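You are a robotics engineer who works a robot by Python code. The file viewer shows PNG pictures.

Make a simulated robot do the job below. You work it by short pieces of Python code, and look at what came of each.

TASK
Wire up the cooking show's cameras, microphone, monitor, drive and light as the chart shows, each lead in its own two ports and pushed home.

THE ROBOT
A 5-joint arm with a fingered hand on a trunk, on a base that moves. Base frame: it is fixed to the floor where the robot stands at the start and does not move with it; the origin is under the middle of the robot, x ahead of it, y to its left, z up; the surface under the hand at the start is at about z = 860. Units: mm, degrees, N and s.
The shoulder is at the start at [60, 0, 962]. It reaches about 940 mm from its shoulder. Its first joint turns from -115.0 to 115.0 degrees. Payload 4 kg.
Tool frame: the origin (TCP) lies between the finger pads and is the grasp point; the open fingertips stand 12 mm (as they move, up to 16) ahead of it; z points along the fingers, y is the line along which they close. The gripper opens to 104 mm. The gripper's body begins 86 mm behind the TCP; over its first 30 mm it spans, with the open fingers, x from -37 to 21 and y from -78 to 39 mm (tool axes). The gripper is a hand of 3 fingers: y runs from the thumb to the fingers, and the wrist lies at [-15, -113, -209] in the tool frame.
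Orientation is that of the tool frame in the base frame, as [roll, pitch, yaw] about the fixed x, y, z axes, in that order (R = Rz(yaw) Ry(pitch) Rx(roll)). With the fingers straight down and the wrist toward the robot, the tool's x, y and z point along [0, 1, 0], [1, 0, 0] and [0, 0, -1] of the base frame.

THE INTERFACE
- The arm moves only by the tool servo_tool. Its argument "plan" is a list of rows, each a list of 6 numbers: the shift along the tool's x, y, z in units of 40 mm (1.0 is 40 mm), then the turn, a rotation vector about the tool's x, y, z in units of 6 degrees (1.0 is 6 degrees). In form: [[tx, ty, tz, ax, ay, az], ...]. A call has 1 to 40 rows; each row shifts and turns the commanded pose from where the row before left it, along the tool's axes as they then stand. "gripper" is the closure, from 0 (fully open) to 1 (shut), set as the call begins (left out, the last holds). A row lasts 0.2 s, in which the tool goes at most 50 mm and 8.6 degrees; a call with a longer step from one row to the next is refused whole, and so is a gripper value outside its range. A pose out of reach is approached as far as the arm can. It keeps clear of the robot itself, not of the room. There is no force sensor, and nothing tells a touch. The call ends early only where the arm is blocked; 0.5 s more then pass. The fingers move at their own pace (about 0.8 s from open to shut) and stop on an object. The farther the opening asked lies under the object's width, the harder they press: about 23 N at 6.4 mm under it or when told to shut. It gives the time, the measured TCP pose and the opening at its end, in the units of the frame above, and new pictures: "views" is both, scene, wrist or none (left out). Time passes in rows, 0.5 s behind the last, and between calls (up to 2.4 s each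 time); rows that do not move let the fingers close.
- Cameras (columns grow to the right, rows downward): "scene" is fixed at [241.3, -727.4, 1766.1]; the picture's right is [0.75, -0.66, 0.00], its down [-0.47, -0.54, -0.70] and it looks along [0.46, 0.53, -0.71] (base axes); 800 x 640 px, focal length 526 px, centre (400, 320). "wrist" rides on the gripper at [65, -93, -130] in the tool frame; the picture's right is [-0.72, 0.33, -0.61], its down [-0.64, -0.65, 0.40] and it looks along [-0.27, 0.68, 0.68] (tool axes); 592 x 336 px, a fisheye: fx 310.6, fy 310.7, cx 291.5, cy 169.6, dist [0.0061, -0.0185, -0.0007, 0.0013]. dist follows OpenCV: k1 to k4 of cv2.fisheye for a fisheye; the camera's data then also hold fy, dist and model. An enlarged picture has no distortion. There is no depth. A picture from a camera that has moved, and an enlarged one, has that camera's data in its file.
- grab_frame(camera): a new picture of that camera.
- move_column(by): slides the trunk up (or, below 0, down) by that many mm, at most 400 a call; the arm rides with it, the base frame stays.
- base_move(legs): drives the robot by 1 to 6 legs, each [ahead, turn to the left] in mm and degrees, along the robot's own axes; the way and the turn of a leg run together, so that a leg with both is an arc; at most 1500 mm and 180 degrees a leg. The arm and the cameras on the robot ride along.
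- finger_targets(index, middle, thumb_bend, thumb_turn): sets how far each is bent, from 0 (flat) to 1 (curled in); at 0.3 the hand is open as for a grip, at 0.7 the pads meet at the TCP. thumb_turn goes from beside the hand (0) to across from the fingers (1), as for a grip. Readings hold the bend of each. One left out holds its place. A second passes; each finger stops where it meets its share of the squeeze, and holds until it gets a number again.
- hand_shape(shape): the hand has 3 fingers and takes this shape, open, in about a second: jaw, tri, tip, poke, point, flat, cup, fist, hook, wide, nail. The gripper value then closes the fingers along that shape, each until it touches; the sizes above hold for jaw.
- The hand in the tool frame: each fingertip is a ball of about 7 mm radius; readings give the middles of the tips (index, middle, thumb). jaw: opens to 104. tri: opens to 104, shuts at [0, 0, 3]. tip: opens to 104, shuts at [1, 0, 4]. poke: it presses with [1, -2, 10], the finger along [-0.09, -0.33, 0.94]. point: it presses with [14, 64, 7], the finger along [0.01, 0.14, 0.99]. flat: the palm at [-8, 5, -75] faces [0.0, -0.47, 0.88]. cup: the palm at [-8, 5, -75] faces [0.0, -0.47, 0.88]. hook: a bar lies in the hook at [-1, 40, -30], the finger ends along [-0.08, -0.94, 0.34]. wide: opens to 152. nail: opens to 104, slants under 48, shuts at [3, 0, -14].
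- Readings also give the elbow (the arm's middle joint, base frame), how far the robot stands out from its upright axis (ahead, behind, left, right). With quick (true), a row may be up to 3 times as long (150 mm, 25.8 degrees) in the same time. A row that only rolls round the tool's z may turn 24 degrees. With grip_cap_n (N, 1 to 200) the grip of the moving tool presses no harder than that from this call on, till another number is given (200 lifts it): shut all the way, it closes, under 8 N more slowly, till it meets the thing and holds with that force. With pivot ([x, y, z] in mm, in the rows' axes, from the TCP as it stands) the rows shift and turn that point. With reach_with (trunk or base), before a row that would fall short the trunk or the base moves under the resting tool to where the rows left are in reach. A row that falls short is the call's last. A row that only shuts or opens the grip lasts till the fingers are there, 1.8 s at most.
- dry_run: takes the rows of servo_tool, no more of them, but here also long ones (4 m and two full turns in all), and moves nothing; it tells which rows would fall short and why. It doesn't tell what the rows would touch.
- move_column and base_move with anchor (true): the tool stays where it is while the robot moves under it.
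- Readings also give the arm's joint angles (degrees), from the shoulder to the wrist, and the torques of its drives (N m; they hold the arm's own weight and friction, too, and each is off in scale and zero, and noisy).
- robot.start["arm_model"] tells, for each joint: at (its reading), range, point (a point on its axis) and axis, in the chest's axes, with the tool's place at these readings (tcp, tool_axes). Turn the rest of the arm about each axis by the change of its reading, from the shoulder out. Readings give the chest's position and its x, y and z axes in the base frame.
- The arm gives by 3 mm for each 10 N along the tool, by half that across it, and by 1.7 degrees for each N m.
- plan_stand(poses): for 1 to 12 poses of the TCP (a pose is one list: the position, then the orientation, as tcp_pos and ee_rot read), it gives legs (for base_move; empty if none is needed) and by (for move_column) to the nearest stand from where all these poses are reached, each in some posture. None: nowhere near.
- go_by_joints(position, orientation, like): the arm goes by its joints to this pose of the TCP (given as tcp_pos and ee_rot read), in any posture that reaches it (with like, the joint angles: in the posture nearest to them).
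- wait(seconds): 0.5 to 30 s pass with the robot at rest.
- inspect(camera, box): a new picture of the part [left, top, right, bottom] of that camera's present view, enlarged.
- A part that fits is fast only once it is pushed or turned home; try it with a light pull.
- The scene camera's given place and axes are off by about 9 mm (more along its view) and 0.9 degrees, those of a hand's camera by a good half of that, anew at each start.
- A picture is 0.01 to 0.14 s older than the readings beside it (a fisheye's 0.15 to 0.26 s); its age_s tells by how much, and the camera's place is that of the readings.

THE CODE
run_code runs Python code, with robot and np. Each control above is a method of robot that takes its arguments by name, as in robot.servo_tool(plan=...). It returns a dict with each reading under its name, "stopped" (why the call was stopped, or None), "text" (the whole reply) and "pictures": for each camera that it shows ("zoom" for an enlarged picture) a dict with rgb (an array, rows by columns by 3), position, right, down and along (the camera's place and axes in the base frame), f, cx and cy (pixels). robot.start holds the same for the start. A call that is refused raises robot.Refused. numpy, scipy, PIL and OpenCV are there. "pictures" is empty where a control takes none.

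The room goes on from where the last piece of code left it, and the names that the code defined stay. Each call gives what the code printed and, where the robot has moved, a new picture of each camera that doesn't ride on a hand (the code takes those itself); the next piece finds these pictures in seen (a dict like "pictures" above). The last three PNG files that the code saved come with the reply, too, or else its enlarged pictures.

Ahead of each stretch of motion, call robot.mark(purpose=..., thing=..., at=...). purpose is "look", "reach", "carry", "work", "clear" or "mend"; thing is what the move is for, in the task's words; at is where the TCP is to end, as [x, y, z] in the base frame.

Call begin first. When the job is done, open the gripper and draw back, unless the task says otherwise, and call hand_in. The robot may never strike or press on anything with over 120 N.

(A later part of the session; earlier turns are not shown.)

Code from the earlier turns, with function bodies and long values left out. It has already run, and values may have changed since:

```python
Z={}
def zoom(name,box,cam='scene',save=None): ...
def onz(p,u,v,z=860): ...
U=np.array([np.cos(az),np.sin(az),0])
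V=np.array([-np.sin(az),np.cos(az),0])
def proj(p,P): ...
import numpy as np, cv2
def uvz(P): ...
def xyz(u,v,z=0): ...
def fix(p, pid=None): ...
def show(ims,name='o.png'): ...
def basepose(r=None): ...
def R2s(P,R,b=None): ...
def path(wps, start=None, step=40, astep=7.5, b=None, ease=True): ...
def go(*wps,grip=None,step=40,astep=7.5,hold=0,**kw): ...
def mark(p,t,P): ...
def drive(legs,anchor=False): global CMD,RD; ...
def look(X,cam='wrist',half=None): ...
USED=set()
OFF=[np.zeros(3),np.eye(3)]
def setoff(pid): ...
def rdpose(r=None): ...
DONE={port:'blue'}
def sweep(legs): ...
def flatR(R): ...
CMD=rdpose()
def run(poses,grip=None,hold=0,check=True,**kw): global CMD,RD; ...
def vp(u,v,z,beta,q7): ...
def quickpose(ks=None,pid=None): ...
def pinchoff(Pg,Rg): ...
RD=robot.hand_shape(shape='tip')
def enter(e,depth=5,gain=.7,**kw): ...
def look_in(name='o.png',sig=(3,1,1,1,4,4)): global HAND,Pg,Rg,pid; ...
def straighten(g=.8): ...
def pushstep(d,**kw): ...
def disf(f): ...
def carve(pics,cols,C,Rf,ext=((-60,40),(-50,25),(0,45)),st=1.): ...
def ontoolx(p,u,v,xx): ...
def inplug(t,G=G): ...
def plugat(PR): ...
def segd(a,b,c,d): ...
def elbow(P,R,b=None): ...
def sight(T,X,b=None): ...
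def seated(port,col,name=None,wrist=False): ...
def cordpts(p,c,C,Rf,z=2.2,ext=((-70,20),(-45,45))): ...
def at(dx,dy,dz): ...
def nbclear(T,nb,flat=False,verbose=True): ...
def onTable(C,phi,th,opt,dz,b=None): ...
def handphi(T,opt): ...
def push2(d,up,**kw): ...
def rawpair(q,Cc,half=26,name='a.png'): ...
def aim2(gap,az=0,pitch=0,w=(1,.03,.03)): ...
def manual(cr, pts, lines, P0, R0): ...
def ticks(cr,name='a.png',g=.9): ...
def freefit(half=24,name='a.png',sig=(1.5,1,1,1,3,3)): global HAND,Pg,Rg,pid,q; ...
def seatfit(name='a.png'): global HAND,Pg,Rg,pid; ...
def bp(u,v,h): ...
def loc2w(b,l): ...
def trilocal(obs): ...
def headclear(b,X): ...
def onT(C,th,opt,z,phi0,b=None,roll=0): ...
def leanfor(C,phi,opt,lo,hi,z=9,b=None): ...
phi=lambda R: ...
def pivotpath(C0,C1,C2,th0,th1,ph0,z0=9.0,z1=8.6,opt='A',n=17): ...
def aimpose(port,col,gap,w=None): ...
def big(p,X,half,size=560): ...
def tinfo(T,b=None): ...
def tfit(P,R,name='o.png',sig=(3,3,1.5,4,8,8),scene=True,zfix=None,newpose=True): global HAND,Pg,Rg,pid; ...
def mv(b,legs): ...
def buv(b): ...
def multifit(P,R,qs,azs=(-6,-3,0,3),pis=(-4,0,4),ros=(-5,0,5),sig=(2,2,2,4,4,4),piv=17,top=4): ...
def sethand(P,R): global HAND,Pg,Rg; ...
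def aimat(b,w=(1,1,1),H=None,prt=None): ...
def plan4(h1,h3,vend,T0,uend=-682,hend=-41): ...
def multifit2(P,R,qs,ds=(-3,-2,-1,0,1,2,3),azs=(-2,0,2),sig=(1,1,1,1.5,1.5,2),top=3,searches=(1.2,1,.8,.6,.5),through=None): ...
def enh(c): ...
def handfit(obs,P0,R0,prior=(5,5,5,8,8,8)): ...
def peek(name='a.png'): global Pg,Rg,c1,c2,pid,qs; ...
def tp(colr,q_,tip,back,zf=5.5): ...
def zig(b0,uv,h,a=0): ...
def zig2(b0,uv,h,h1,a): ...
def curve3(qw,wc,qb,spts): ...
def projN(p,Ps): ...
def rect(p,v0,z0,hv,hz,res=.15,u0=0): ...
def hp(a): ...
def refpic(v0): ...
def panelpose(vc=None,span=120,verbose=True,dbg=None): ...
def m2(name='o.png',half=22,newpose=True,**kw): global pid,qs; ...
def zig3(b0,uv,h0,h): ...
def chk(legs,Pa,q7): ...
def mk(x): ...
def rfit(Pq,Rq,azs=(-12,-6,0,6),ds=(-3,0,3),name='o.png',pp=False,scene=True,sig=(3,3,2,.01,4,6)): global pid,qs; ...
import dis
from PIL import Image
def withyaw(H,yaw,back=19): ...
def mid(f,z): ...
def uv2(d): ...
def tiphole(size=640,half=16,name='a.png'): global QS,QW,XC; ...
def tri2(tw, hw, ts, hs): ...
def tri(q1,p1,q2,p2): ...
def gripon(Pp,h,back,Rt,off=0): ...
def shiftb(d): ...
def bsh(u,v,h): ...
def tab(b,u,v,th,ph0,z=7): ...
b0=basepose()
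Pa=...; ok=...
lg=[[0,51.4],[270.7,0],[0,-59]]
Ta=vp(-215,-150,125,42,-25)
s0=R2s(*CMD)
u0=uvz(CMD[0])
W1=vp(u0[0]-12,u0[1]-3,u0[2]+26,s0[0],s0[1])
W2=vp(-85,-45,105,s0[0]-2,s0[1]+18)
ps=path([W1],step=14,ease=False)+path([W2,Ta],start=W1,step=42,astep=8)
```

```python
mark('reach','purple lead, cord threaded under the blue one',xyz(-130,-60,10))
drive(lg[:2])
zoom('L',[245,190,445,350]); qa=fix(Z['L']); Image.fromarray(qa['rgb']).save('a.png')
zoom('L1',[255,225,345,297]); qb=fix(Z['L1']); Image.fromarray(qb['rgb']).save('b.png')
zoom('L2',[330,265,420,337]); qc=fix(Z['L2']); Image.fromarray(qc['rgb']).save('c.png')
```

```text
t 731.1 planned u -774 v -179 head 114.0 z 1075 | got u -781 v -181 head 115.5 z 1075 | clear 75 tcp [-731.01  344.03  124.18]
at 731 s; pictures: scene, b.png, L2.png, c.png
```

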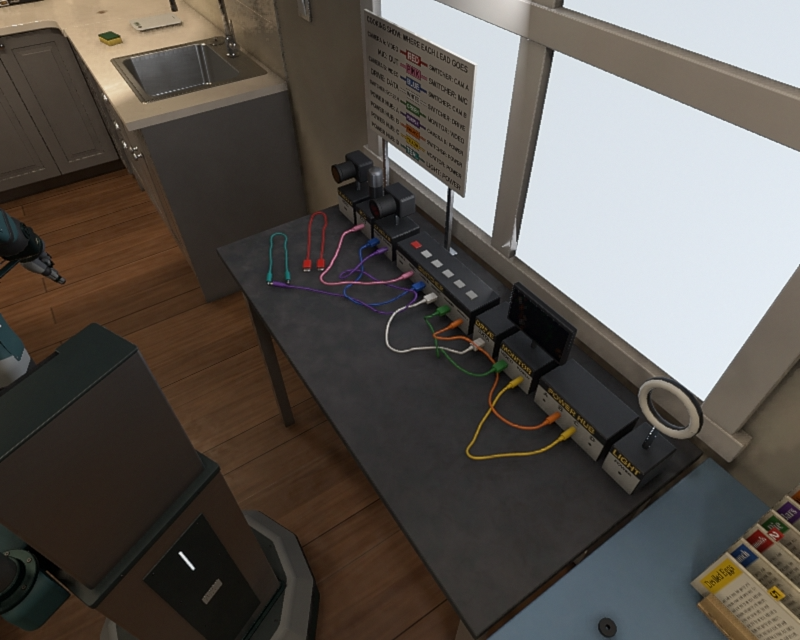

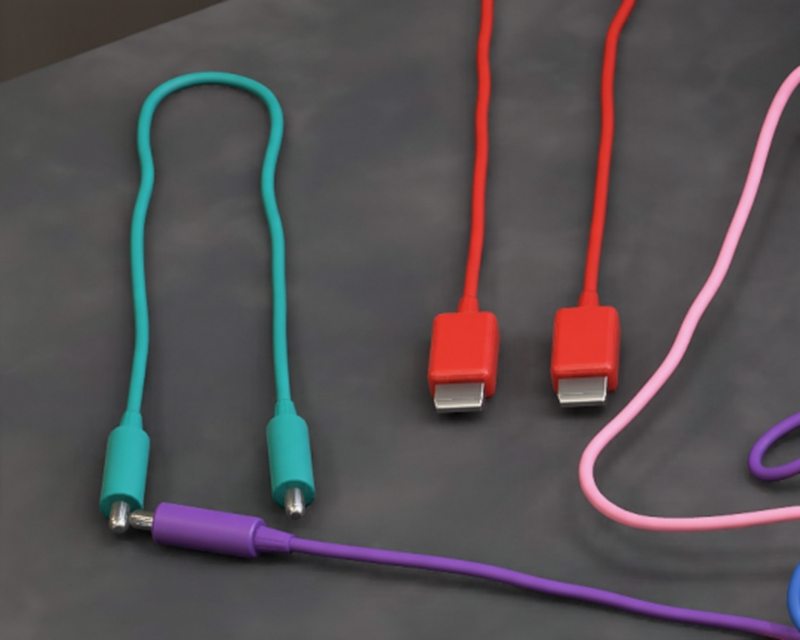

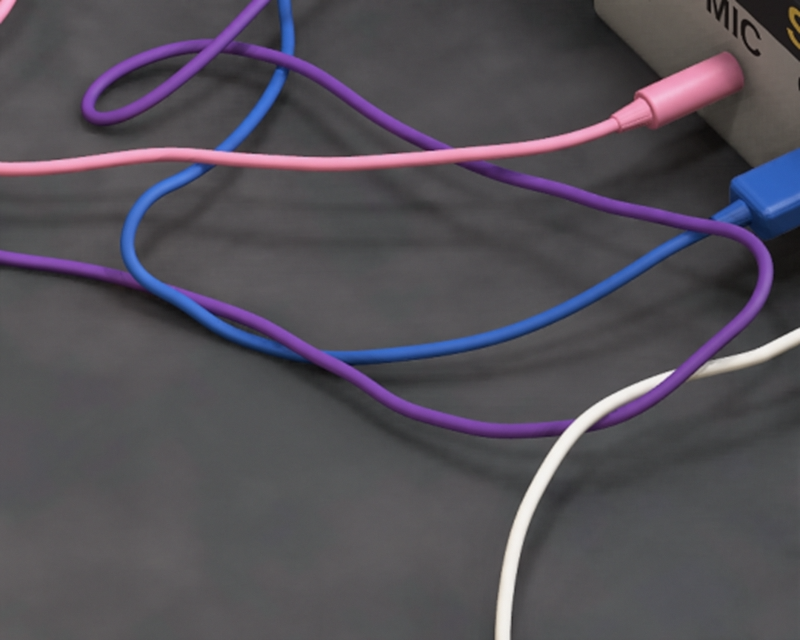

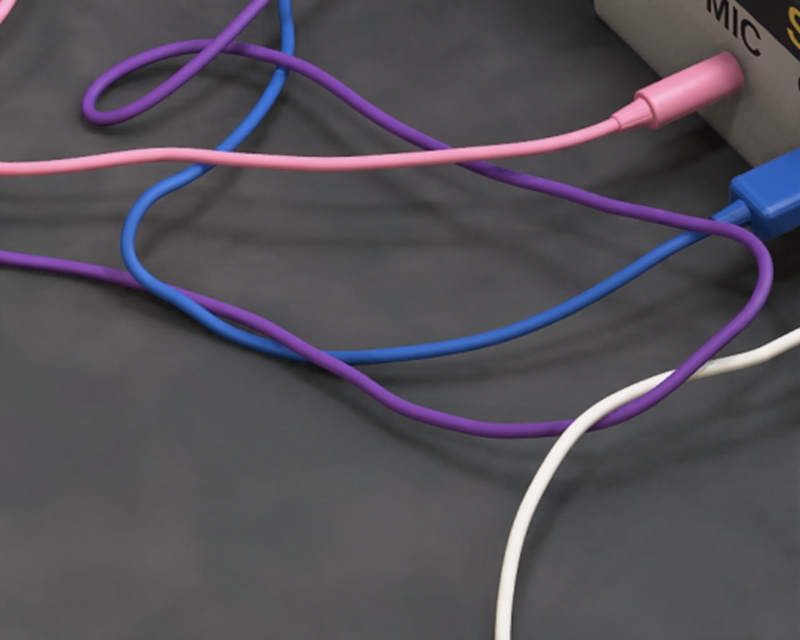

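```python
res={}; ovs=[]
for k,(c_,t_,b_) in dict(T1=('teal',(120,526),(130,434)),T2=('teal',(296,510),(288,422)),R1=('red',(458,408),(466,322)),R2=('red',(582,402),(588,316)),Pu=('purple',(132,518),(258,538))).items():
    P_,R_,ov=tp(c_,qb,t_,b_); res[k]=(P_,R_); ovs.append(ov)
show(ovs,'a.png')
for px,z in (((155,288),2),((320,357),4),((400,405),6),((450,422),8),((500,430),10),((580,428),12),((450,347),8),((520,330),13),((515,540),8),((560,445),16)):
    print(px,uvz(onz(qc,*px,xyz(0,0,z)[2])).round(0))
```

```text
teal uvz [-306.92  188.59    5.56] az -118.5 pitch 0.2 roll 0.0
teal uvz [-263.18  166.25    5.87] az -111.6 pitch 1.4 roll -0.0
red uvz [-202.5   181.35    5.42] az -120.8 pitch -0.3 roll 1.5
red uvz [-171.28  163.41    5.31] az -120.9 pitch -0.8 roll 2.0
purple uvz [-299.87  177.3     5.22] az 132.0 pitch -1.1 roll -0.0
(155, 288) [-166.   31.    2.]
(320, 357) [-143.  -20.    4.]
(400, 405) [-136.  -50.    6.]
(450, 422) [-129.  -65.    8.]
(500, 430) [-120.  -77.   10.]
(580, 428) [-103.  -90.   12.]
(450, 347) [-113.  -40.    8.]
(520, 330) [-97. -50.  13.]
(515, 540) [-138. -111.    8.]
(560, 445) [-113.  -95.   16.]
at 731 s; pictures: a.png
```

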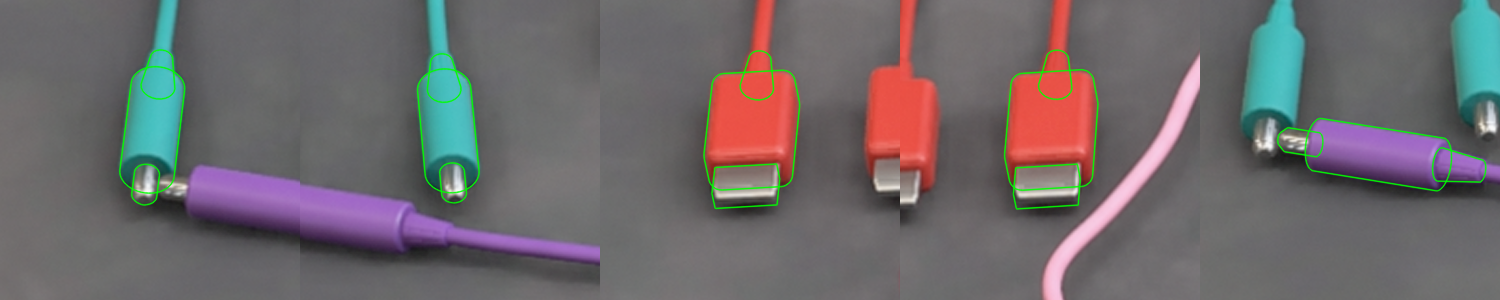

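```python
PL={k:(v[0].copy(),v[1].copy()) for k,v in res.items()}
lg2=[[60,-62]]; sweep(lg2)
drive(lg2)
b=basepose()
for a_ in [(-163,177,-60,-115),(-298,205,-58,-110),(-320,-75,0,-90),(-290,-620,50,-90),(-240,-560,-52,-180),(-129,-65,0,-80),(-129,-65,25,-60),(-260,-150,0,-90),(-250,-370,0,-120)]:
    print(tab(b,*a_))
```

```text
sweep [[-731.0, 344.0, 124.0], [-473.0, 273.0, 124.0], [-288.0, 78.0, 124.0]]
t 734.2 planned u -775 v -124 head 53.5 z 1075 | got u -775 v -124 head 52.6 z 1076 | clear 353 tcp [-285.13   71.32  123.9 ] 
(-163, 177) lean -60 phi -119 tcp [-164.  174.   10.] D 424 ok True q [ 33.  45. 117. -49.  71.] beta 66 cam [-285.  149.  131.]
(-298, 205) lean -58 phi -110 tcp [-298.  202.   10.] D 323 ok True q [ 25.  38. 137. -60.  69.] beta 65 cam [-413.  163.  133.]
(-320, -75) lean 0 phi -92 tcp [-319.  -74.   11.] D 305 ok True q [ 54.  16. 140. -14.  -0.] beta 37 cam [-411.   -7.  141.]
(-290, -620) lean 50 phi -93 tcp [-289. -616.    8.] D 519 ok True q [101.  47.  96. -23. -63.] beta 59 cam [-376. -471.   43.]
(-240, -560) lean -52 phi 176 tcp [-242. -560.   11.] D 496 ok True q [100.  48. 102. -30.  65.] beta 60 cam [-299. -463.  141.]
(-129, -65) lean 0 phi -90 tcp [-128.  -64.   11.] D 496 ok True q [ 53.  37. 102.   4.  -0.] beta 37 cam [-222.    1.  141.]
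(-129, -65) lean 25 phi -59 tcp [-130.  -62.   10.] D 473 ok True q [ 50.  36. 107.  -7. -38.] beta 44 cam [-269.  -15.  101.]
(-260, -150) lean 0 phi -100 tcp [-259. -149.   11.] D 371 ok True q [ 63.  23. 128.  -8.  -0.] beta 37 cam [-340.  -69.  141.]
(-250, -370) lean 0 phi -122 tcp [-249. -369.   11.] D 457 ok True q [ 85.  33. 111.  -0.  -0.] beta 37 cam [-294. -265.  141.]
at 734 s; pictures: scene
```

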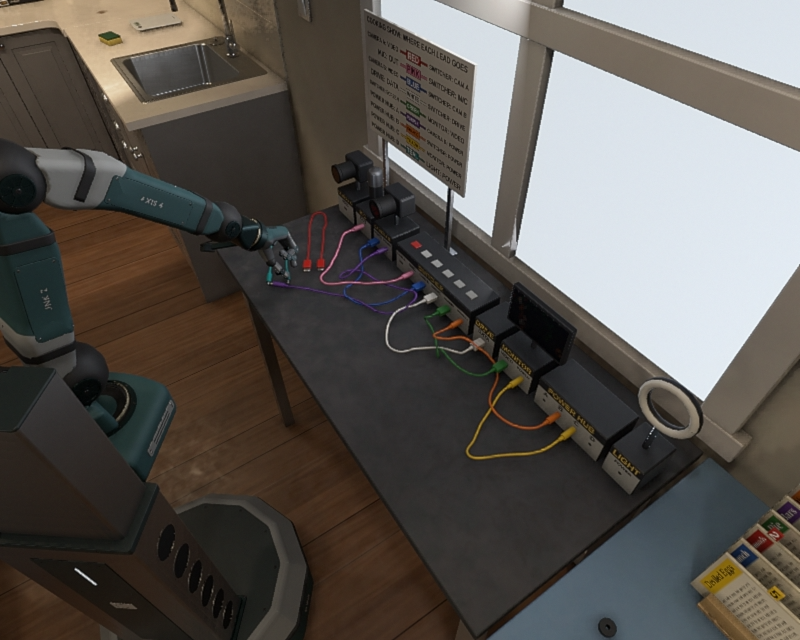

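```python
col='purple'
CL=xyz(-124,-72,0)[:2]
G=onT(CL,22,'A',6.0,-60); sG=R2s(*G); ug=uvz(G[0]); print(tinfo(G),handphi(G,'A'))
PRE=vp(ug[0]-3,ug[1],ug[2]+32,sG[0],sG[1])
go(vp(-170,-35,95,sG[0],sG[1]+3),PRE,step=40,hold=2,grip=.78)
pid=panelpose(); setoff(pid)
qw=fix(look(xyz(-124,-72,10),'wrist',half=70),pid); qsn=fix(look(xyz(-124,-72,10),'scene',half=45))
Image.fromarray(qw['rgb']).save('a.png'); Image.fromarray(qsn['rgb']).save('b.png')
print(proj(qw,xyz(-124,-73,10)),proj(qsn,xyz(-124,-73,10)))
```

```text
tcp [-125.  -69.    9.] D 483 ok True q [ 51.  37. 105.  -4. -34.] beta 42 cam [-258.  -17.  106.] -62.279936618527984
t 736.3 tcp uvz [-128.73  -69.6    43.43] err [-0.85 -0.35  2.38] [-0.01 -0.08 -0.09] late [0.48 1.36 0.09] w 25.3 
 panel pose 239 8 patches, dp [-0.04  1.4  -0.13] [0.05 0.01 0.01] rms 0.18 | ports: pose 239 1 ports, dp [-0.04  0.76 -0.01  0.    0.    0.03] max res 0.1
off [-0.89  1.05  2.24] [ 0.03 -0.07 -0.09]
[315.72 287.03] [409.84 329.65]
at 736 s; pictures: scene, a.png, b.png
```

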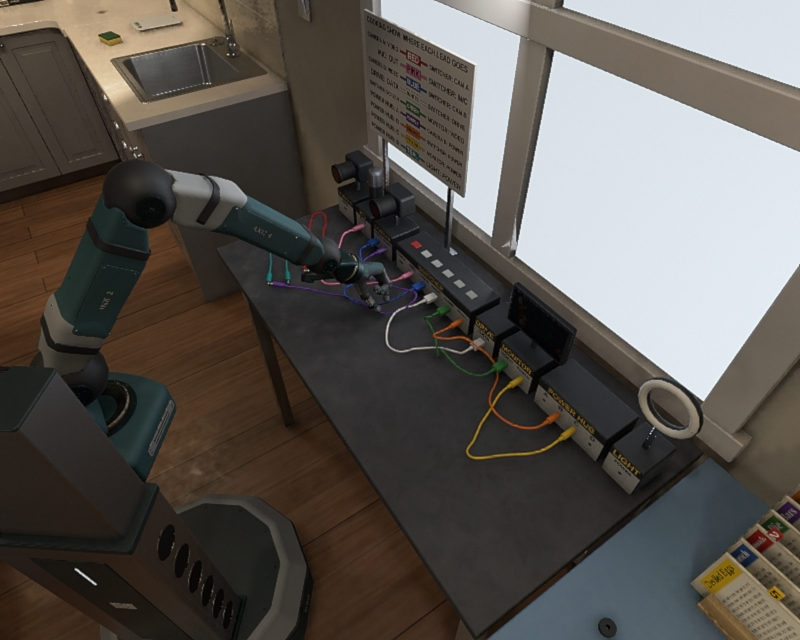

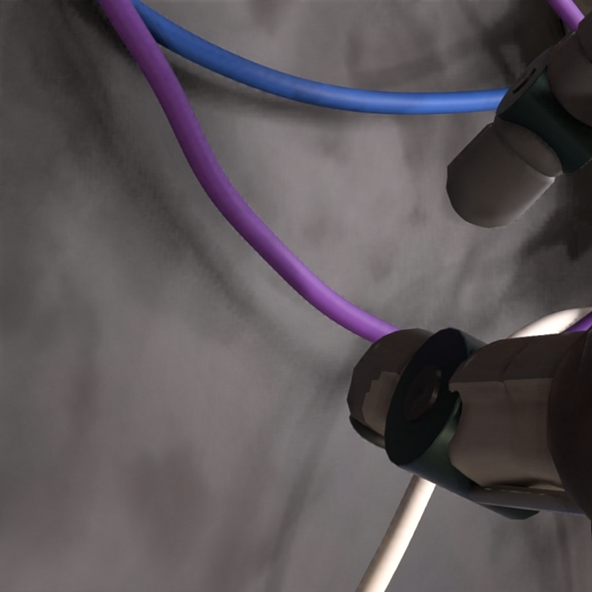

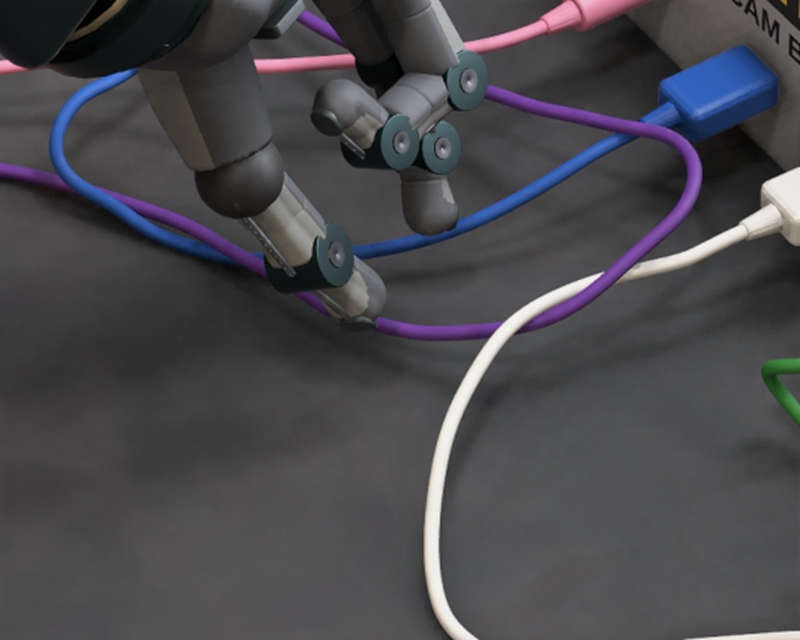

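```python
G=onT(CL+(.9*U-1*V)[:2],22,'A',4.6,-60)
go(G,step=12,hold=1)
run([],grip=1,hold=1,grip_cap_n=8)
print(RD['fingertips'],RD['joint torques'])
qw=fix(look(xyz(-124,-72,10),'wrist',half=50),pid); qsn=fix(look(xyz(-124,-72,10),'scene',half=33))
Image.fromarray(qw['rgb']).save('a.png'); Image.fromarray(qsn['rgb']).save('b.png')
```

```text
t 738.0 tcp uvz [-122.39  -70.85   10.08] err [0.7  0.43 4.66] [ 0.07 -0.66  0.1 ] late [-1.25 -1.31 -2.26] w 19.7 
t 738.7 tcp uvz [-122.29  -69.48   11.52] err [0.79 1.81 6.1 ] [ 0.07 -0.67  0.09] late [ 0.21  1.08 -0.52] w 4.1 
[[0.9, 10.9, 5.4], [-9.3, -3.4, -46.0], [-1.4, -9.8, 3.6]] [1.05, -8.52, 1.31, -1.48, 0.06, 0.57, -0.12]
at 739 s; pictures: scene, a.png, b.png
```

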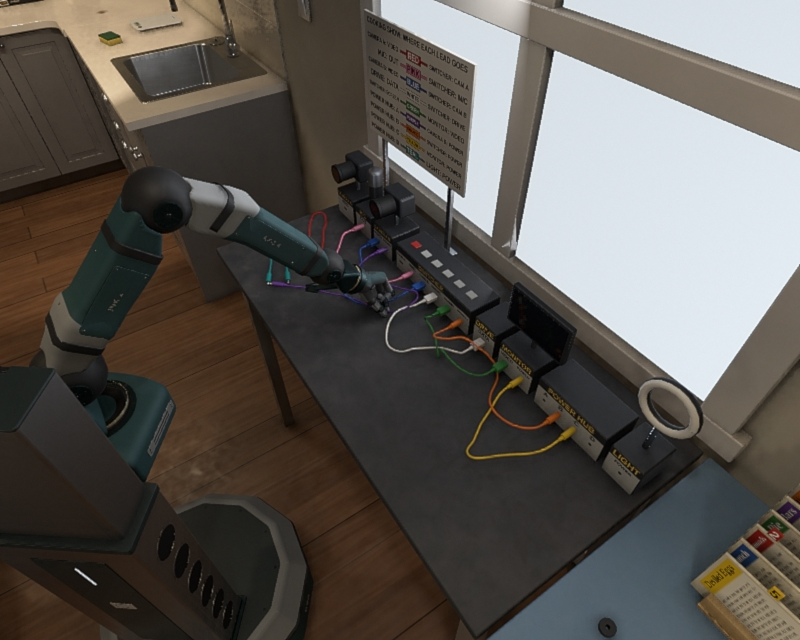

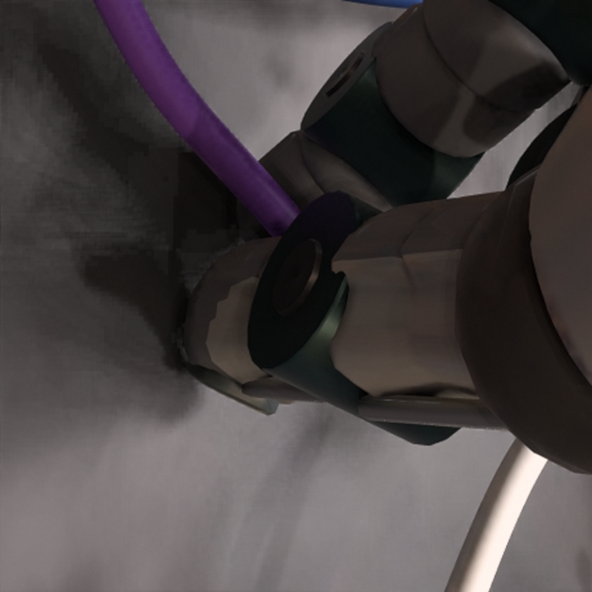

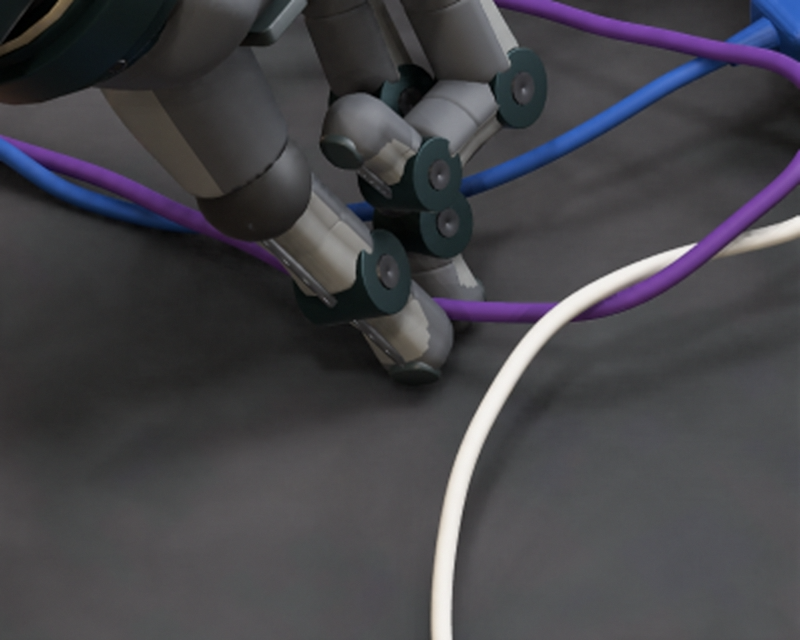

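```python
run([shiftb((0,0,4.2))],hold=2)
print(RD['fingertips'],RD['joint torques'])
qw=fix(look(xyz(-124,-72,10),'wrist',half=50),pid); qsn=fix(look(xyz(-124,-72,10),'scene',half=33))
Image.fromarray(qw['rgb']).save('a.png'); Image.fromarray(qsn['rgb']).save('b.png')
```

```text
t 740.6 tcp uvz [-120.39  -70.91   13.04] err [2.7  0.38 3.43] [ 0.04 -0.47 -0.07] late [ 1.43 -1.16  0.11] w 0.0 
[[1.4, 5.3, 5.2], [-9.2, -3.3, -58.7], [-0.3, -4.9, 3.1]] [-0.06, -11.42, 1.34, -2.53, 0.06, 0.12, -0.08]
at 741 s; pictures: scene, a.png, b.png
```

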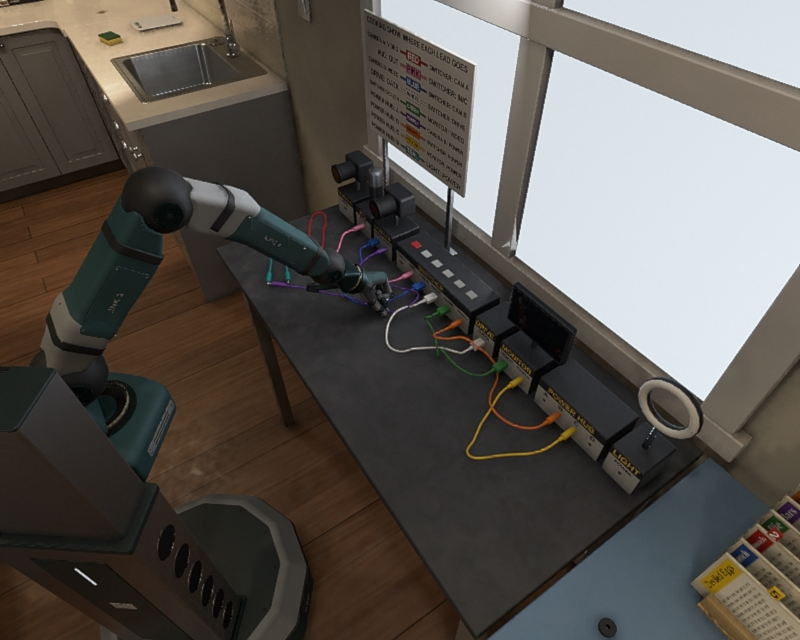

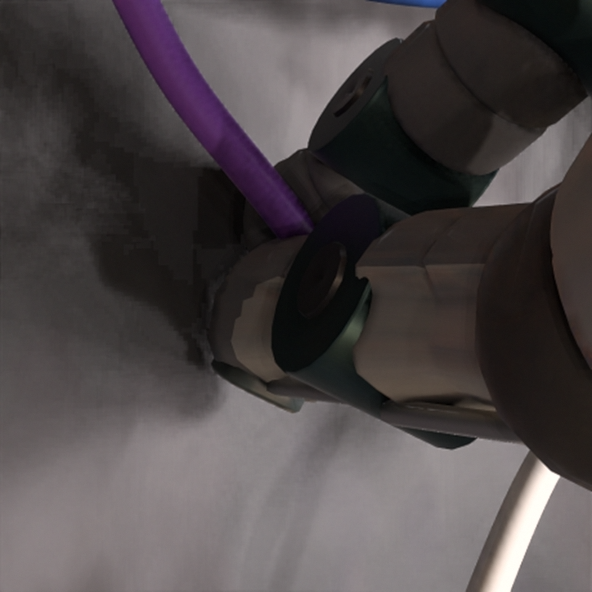

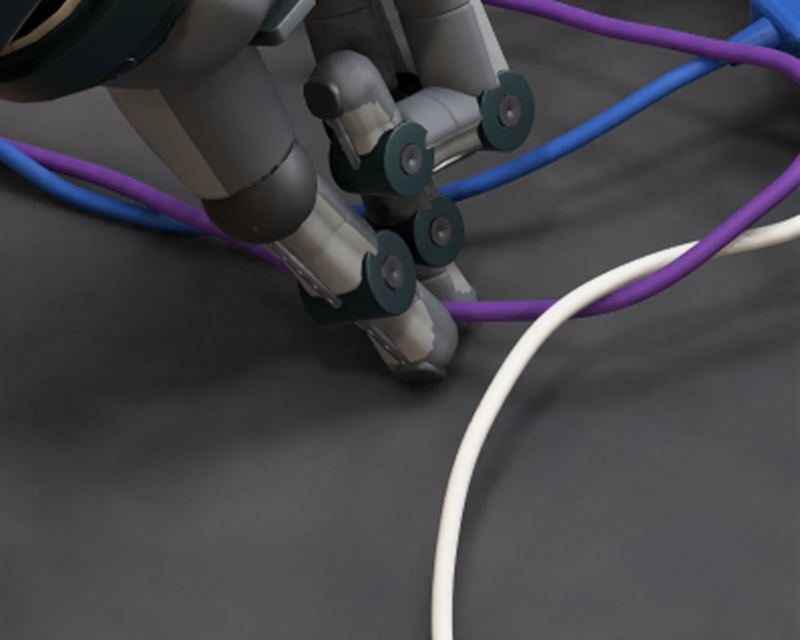

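```python
OFF[0]*=0;OFF[1]=np.eye(3)
s0=R2s(*CMD)
E=vp(-255,-125,22,s0[0],s0[1]+6)
mark('work','purple lead, free end drawn from under the blue cord',E[0])
La=vp(-127,-72,19,s0[0],s0[1])
ps=path([La],step=10,ease=False)+path([vp(-180,-88,22,s0[0],s0[1]+2),E],start=La,step=16)
run(ps,hold=1,grip_cap_n=12)
print(RD['joint torques'],RD['fingertips'])
zoom('L',[285,230,455,366]); qa=fix(Z['L']); Image.fromarray(qa['rgb']).save('a.png')
r=robot.grab_frame(camera='wrist')
Image.fromarray(r['pictures']['wrist']['rgb']).resize((1184,672),Image.LANCZOS).save('w.png')
```

```text
t 743.5 tcp uvz [-252.69 -122.84   23.14] err [2.31 2.16 1.14] [-0.06  0.11  0.24] late [1.51 0.03 0.01] w 0.0 
[0.38, -10.4, 1.3, -3.21, 0.06, -0.35, -0.13] [[1.4, 5.3, 5.2], [-9.0, -3.0, -57.3], [-0.3, -4.9, 3.1]]
at 744 s; pictures: scene, L.png, a.png, w.png
```

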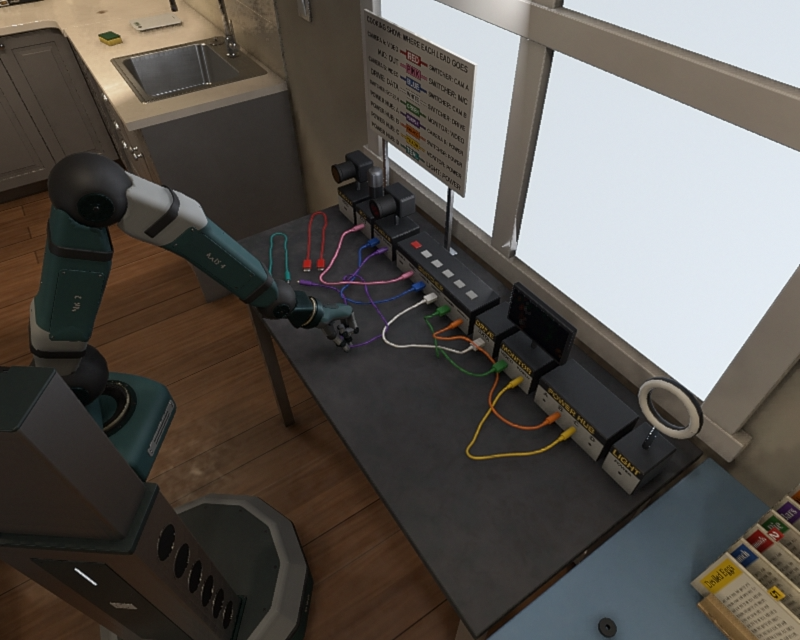

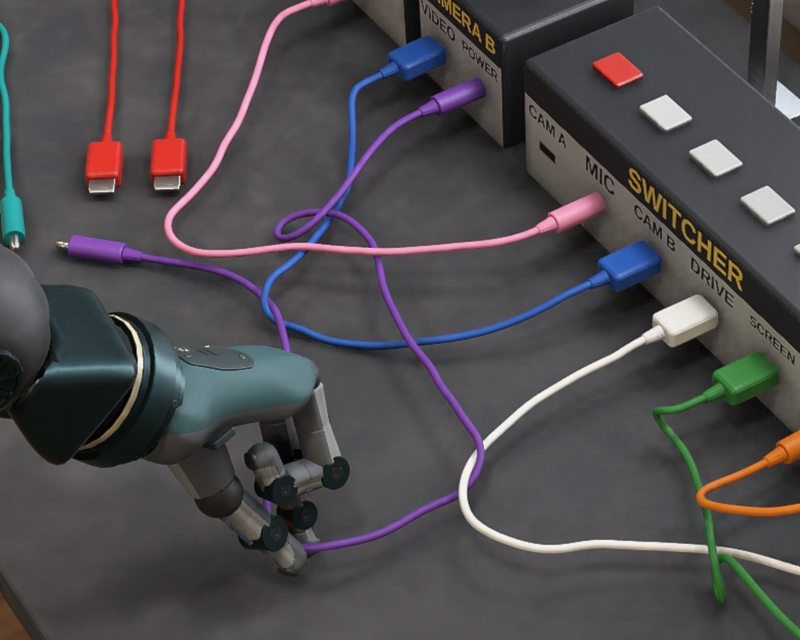

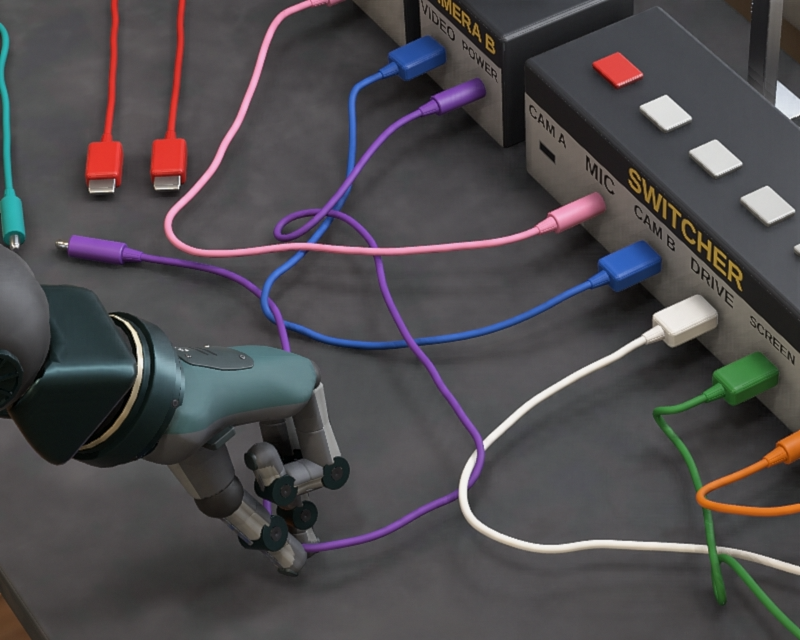

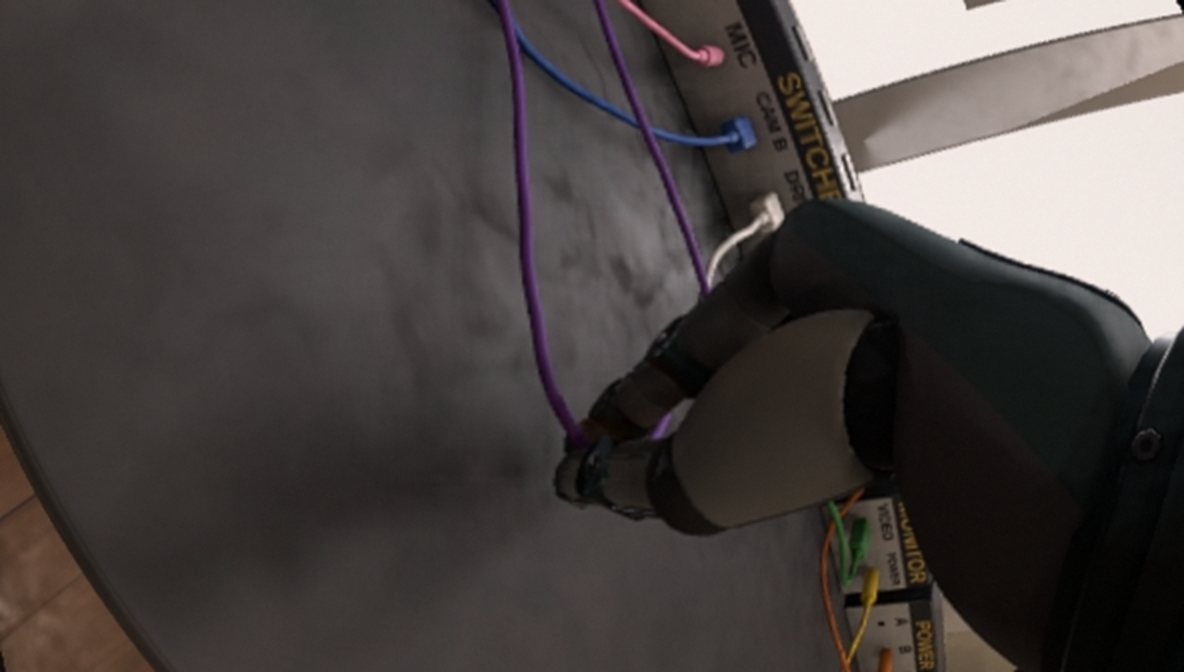

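```python
s0=R2s(*CMD)
E=vp(-275,-300,22,s0[0],s0[1])
mark('work','purple lead, free end drawn from under the blue cord',E[0])
go(vp(-272,-200,22,s0[0],s0[1]),E,step=18,hold=1)
print(RD['joint torques'],RD['fingertips'])
zoom('L',[285,230,485,390]); qa=fix(Z['L']); Image.fromarray(qa['rgb']).save('a.png')
r=robot.grab_frame(camera='wrist')
Image.fromarray(r['pictures']['wrist']['rgb']).resize((1184,672),Image.LANCZOS).save('w.png')
```

```text
t 746.7 tcp uvz [-273.15 -298.91   22.19] err [1.85 1.09 0.19] [-0.03 -0.31  0.07] late [2.4  1.8  0.16] w 0.0 
[1.25, -10.92, 1.21, -3.3, 0.06, -0.49, -0.15] [[5.0, 3.6, 5.1], [-9.0, -3.0, -57.3], [2.1, -5.0, 2.7]]
at 747 s; pictures: scene, L.png, a.png, w.png
```

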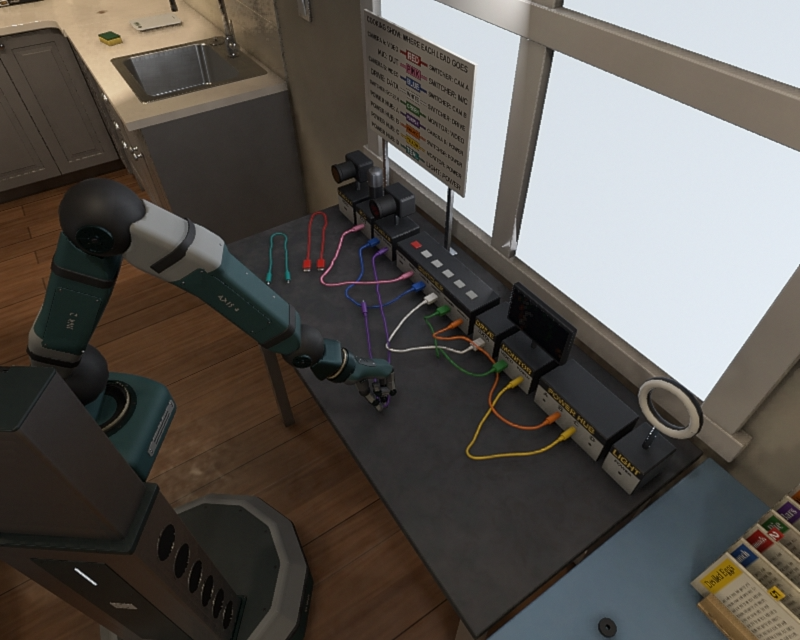

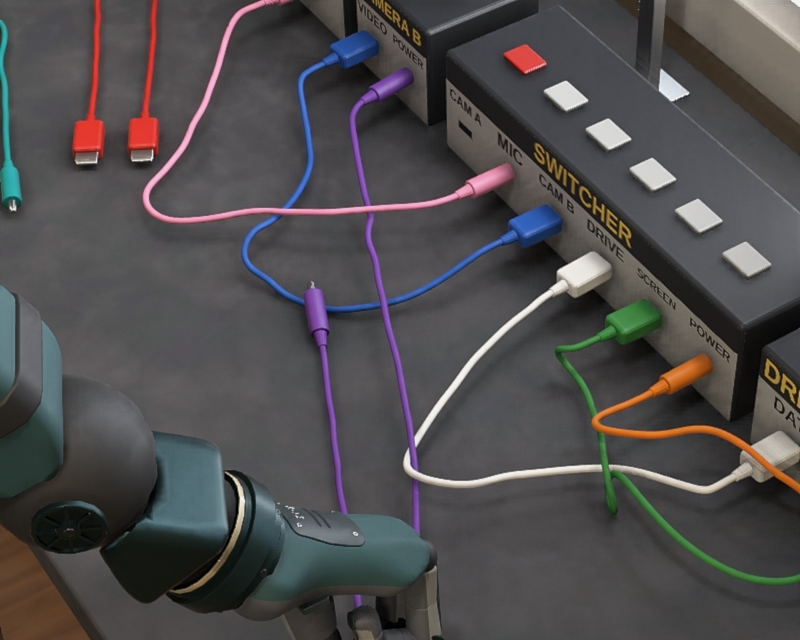

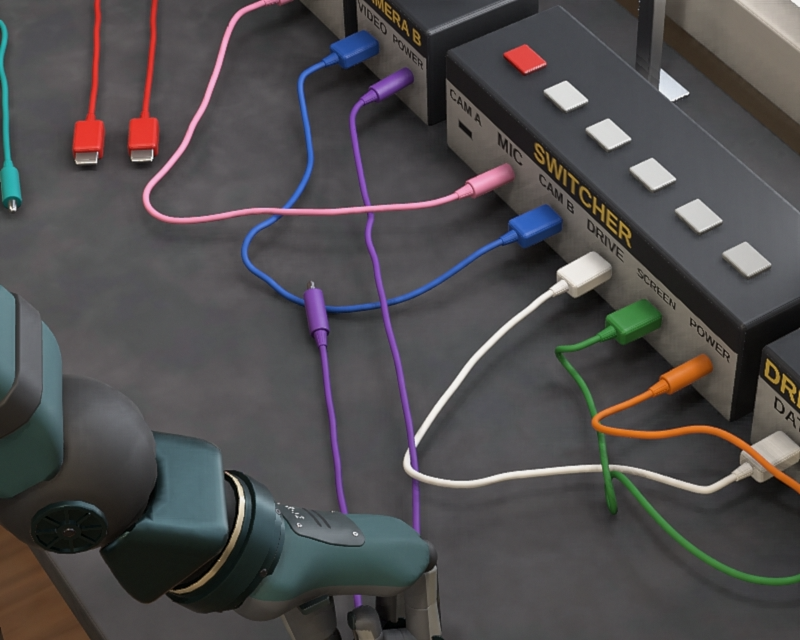

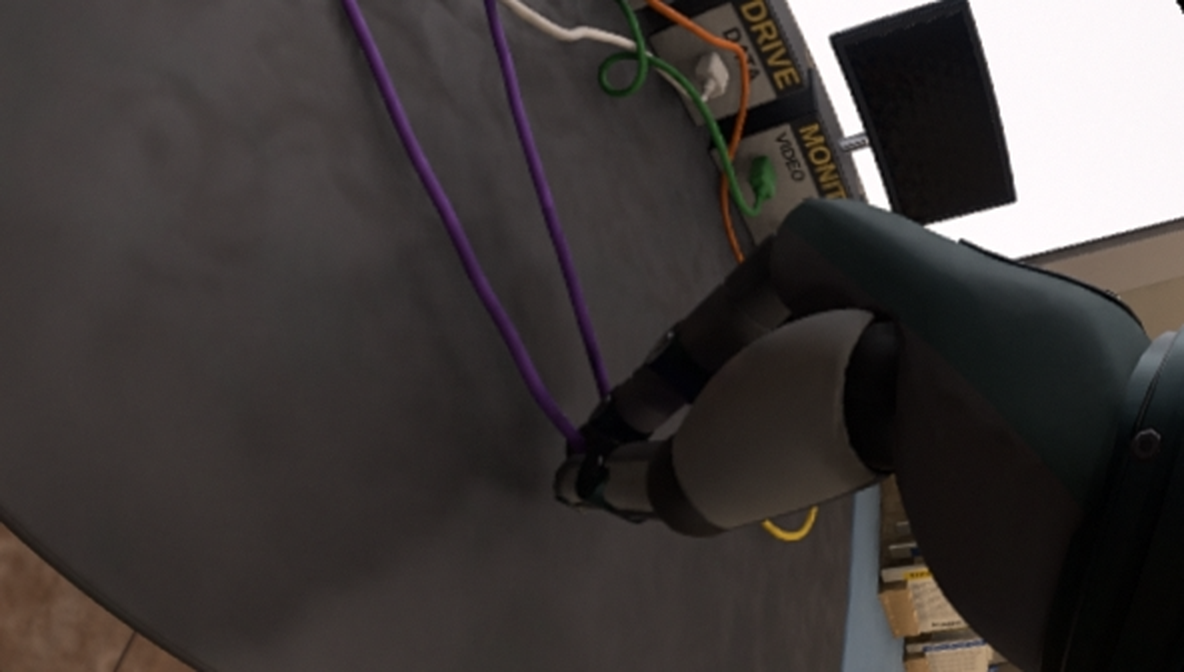

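```python
pid=quickpose()
Xc=rdpose()[0]
qw=fix(look(Xc,'wrist',half=40),pid); qsn=fix(look(Xc,'scene',half=33))
Image.fromarray(enh(qw['rgb']) if False else (255*(qw['rgb']/255.)**.6).astype(np.uint8)).save('a.png'); Image.fromarray(qsn['rgb']).save('b.png')
for px,z in (((312,285),10),((320,340),6),((410,465),10),((372,215),20),((356,120),28)):
    print(px,uvz(onz(qa,*px,xyz(0,0,z)[2])).round(0))
```

```text
pose 240 0 ports, dp [0. 0. 0. 0. 0. 0.] max res 0.0
(312, 285) [-145.  -10.   10.]
(320, 340) [-163.  -49.    6.]
(410, 465) [-174. -166.   10.]
(372, 215) [-87.  14.  20.]
(356, 120) [-51.  90.  28.]
at 747 s; pictures: a.png, b.png
```

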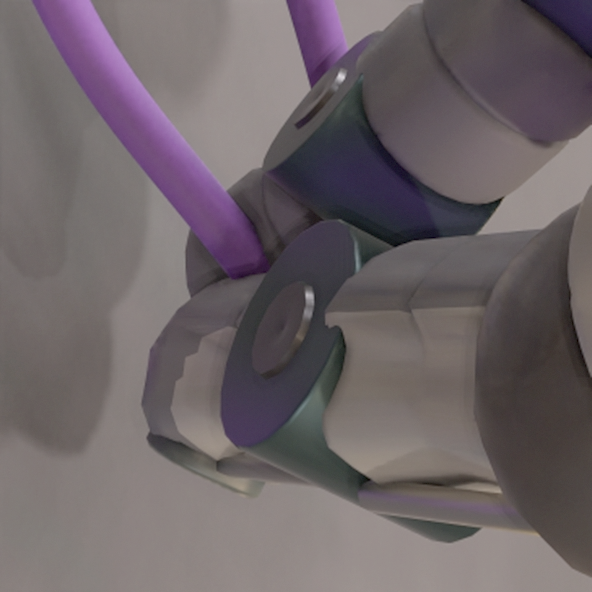

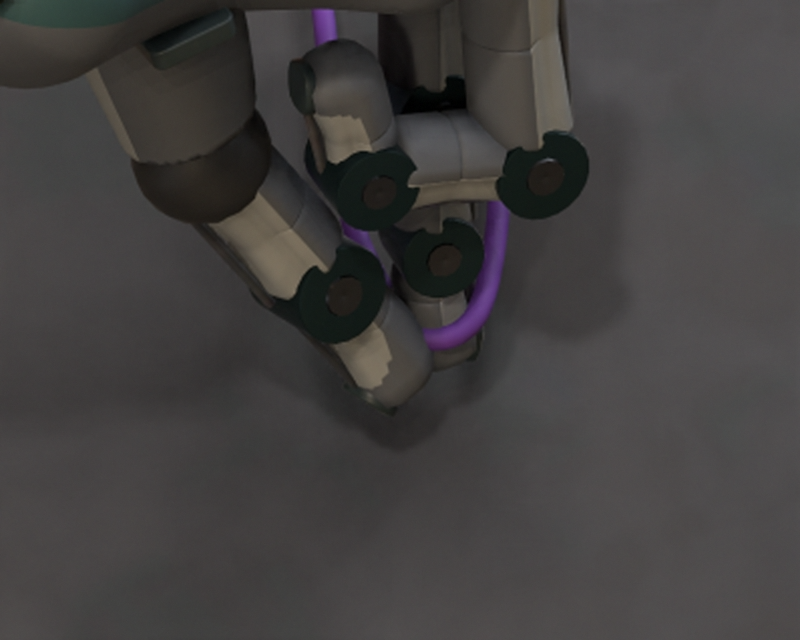

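```python
s0=R2s(*CMD)
E=vp(-277,-365,17,s0[0]+2,s0[1]-8)
mark('work','purple lead, free end laid toward the power hub',xyz(-190,-630,17))
run([CMD]+path([E],step=14),grip=.88,hold=0)
print(RD['joint torques'],RD['fingertips'])
zoom('L',[300,240,520,416]); qa=fix(Z['L']); Image.fromarray(qa['rgb']).save('a.png')
Xc=rdpose()[0]; qsn=fix(look(Xc,'scene',half=33)); Image.fromarray(qsn['rgb']).save('b.png')
```

```text
t 750.1 tcp uvz [-277.08 -364.81   18.07] err [-0.08  0.19  1.07] [-0.11  0.03  0.04] late [-0.17  0.32 -1.97] w 12.8 
[0.57, -11.39, 1.47, -3.96, 0.06, -0.47, -0.07] [[1.6, 8.4, 2.0], [-9.2, -3.1, -46.3], [-0.4, -14.8, 2.0]]
at 750 s; pictures: scene, L.png, a.png, b.png
```

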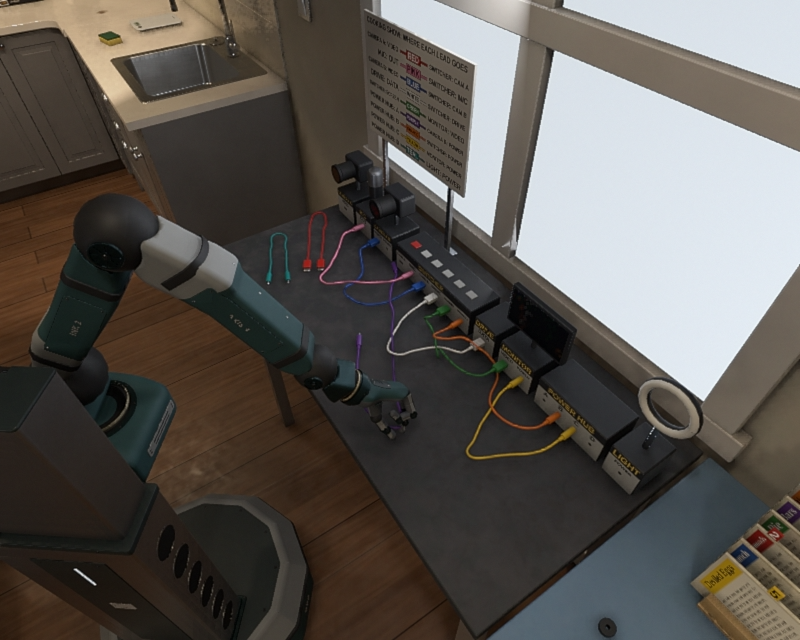

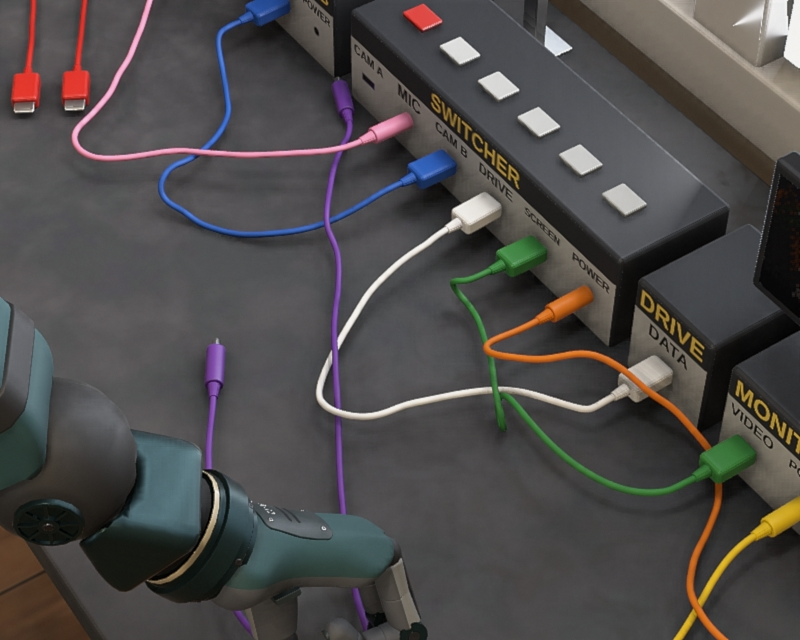

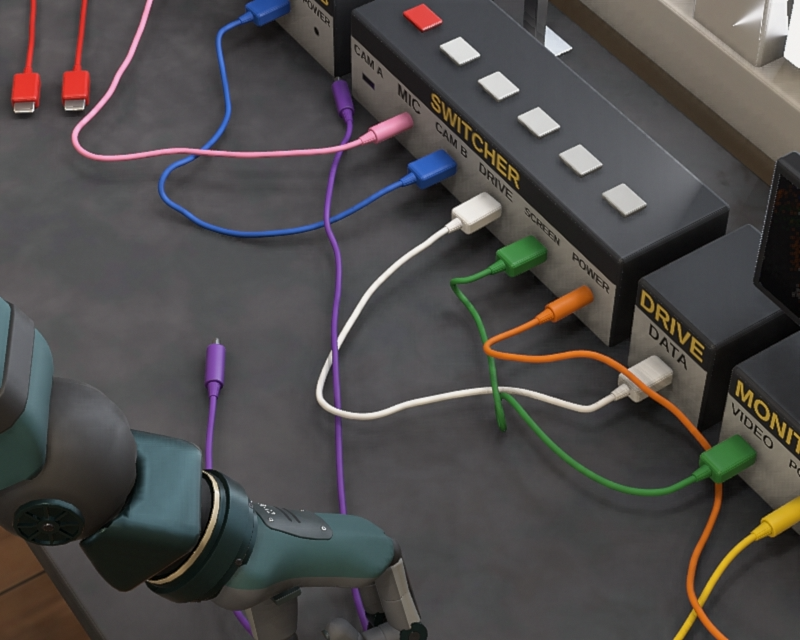

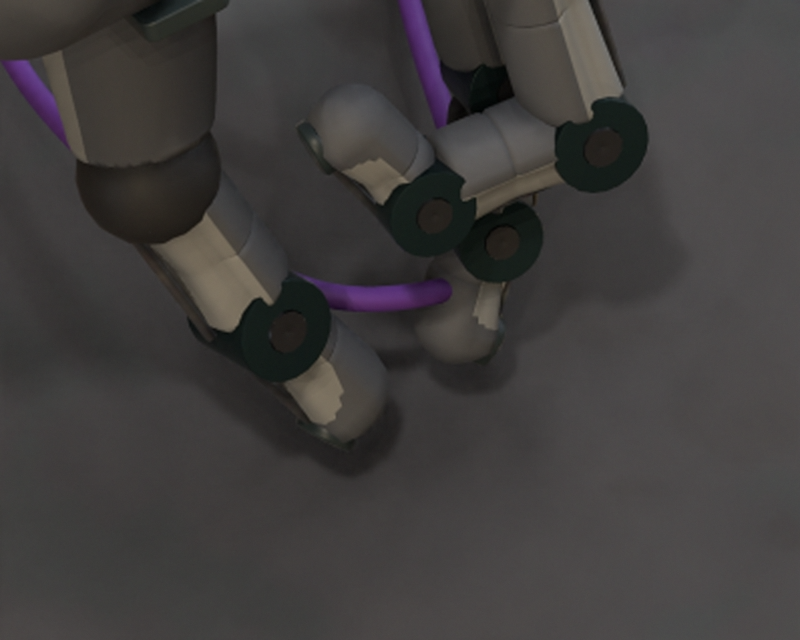

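```python
USED.discard('camB_power'); DONE.pop('camB_power',None)
s0=R2s(*CMD); print(s0)
E=vp(-305,-560,26,s0[0]+2,s0[1]-4)
mark('mend','purple lead, drawn out from among the other cords',xyz(-310,-690,60))
ps=[CMD]+path([vp(-288,-450,22,s0[0]+1,s0[1]-2),E],step=20)
print(tinfo(E)); run(ps,grip=1,hold=0,grip_cap_n=10)
print(RD['joint torques'],RD['fingertips'])
zoom('L',[310,250,550,442]); qa=fix(Z['L']); Image.fromarray(qa['rgb']).save('a.png')
Xc=rdpose()[0]; qsn=fix(look(Xc,'scene',half=45)); Image.fromarray(qsn['rgb']).save('b.png')
```

```text
(np.float64(44.15771170772959), np.float64(-35.953783783633156), np.float64(0.0076826229445767485), np.float64(-39.73694068277525))
tcp [-305. -560.   26.] D 505 ok True q [100.  39. 100.  -5. -40.] beta 46 cam [-364. -421.  110.]
t 753.2 tcp uvz [-305.61 -557.89   25.64] err [-0.61  2.11 -0.36] [-0.16  0.02  0.1 ] late [ 1.07  1.09 -0.9 ] w 0.0 
[0.08, -14.83, 1.31, -4.21, 0.06, -0.61, -0.11] [[1.3, 2.5, 4.1], [-7.4, -2.5, -58.7], [0.0, -4.8, 2.5]]
at 753 s; pictures: scene, L.png, a.png, b.png
```

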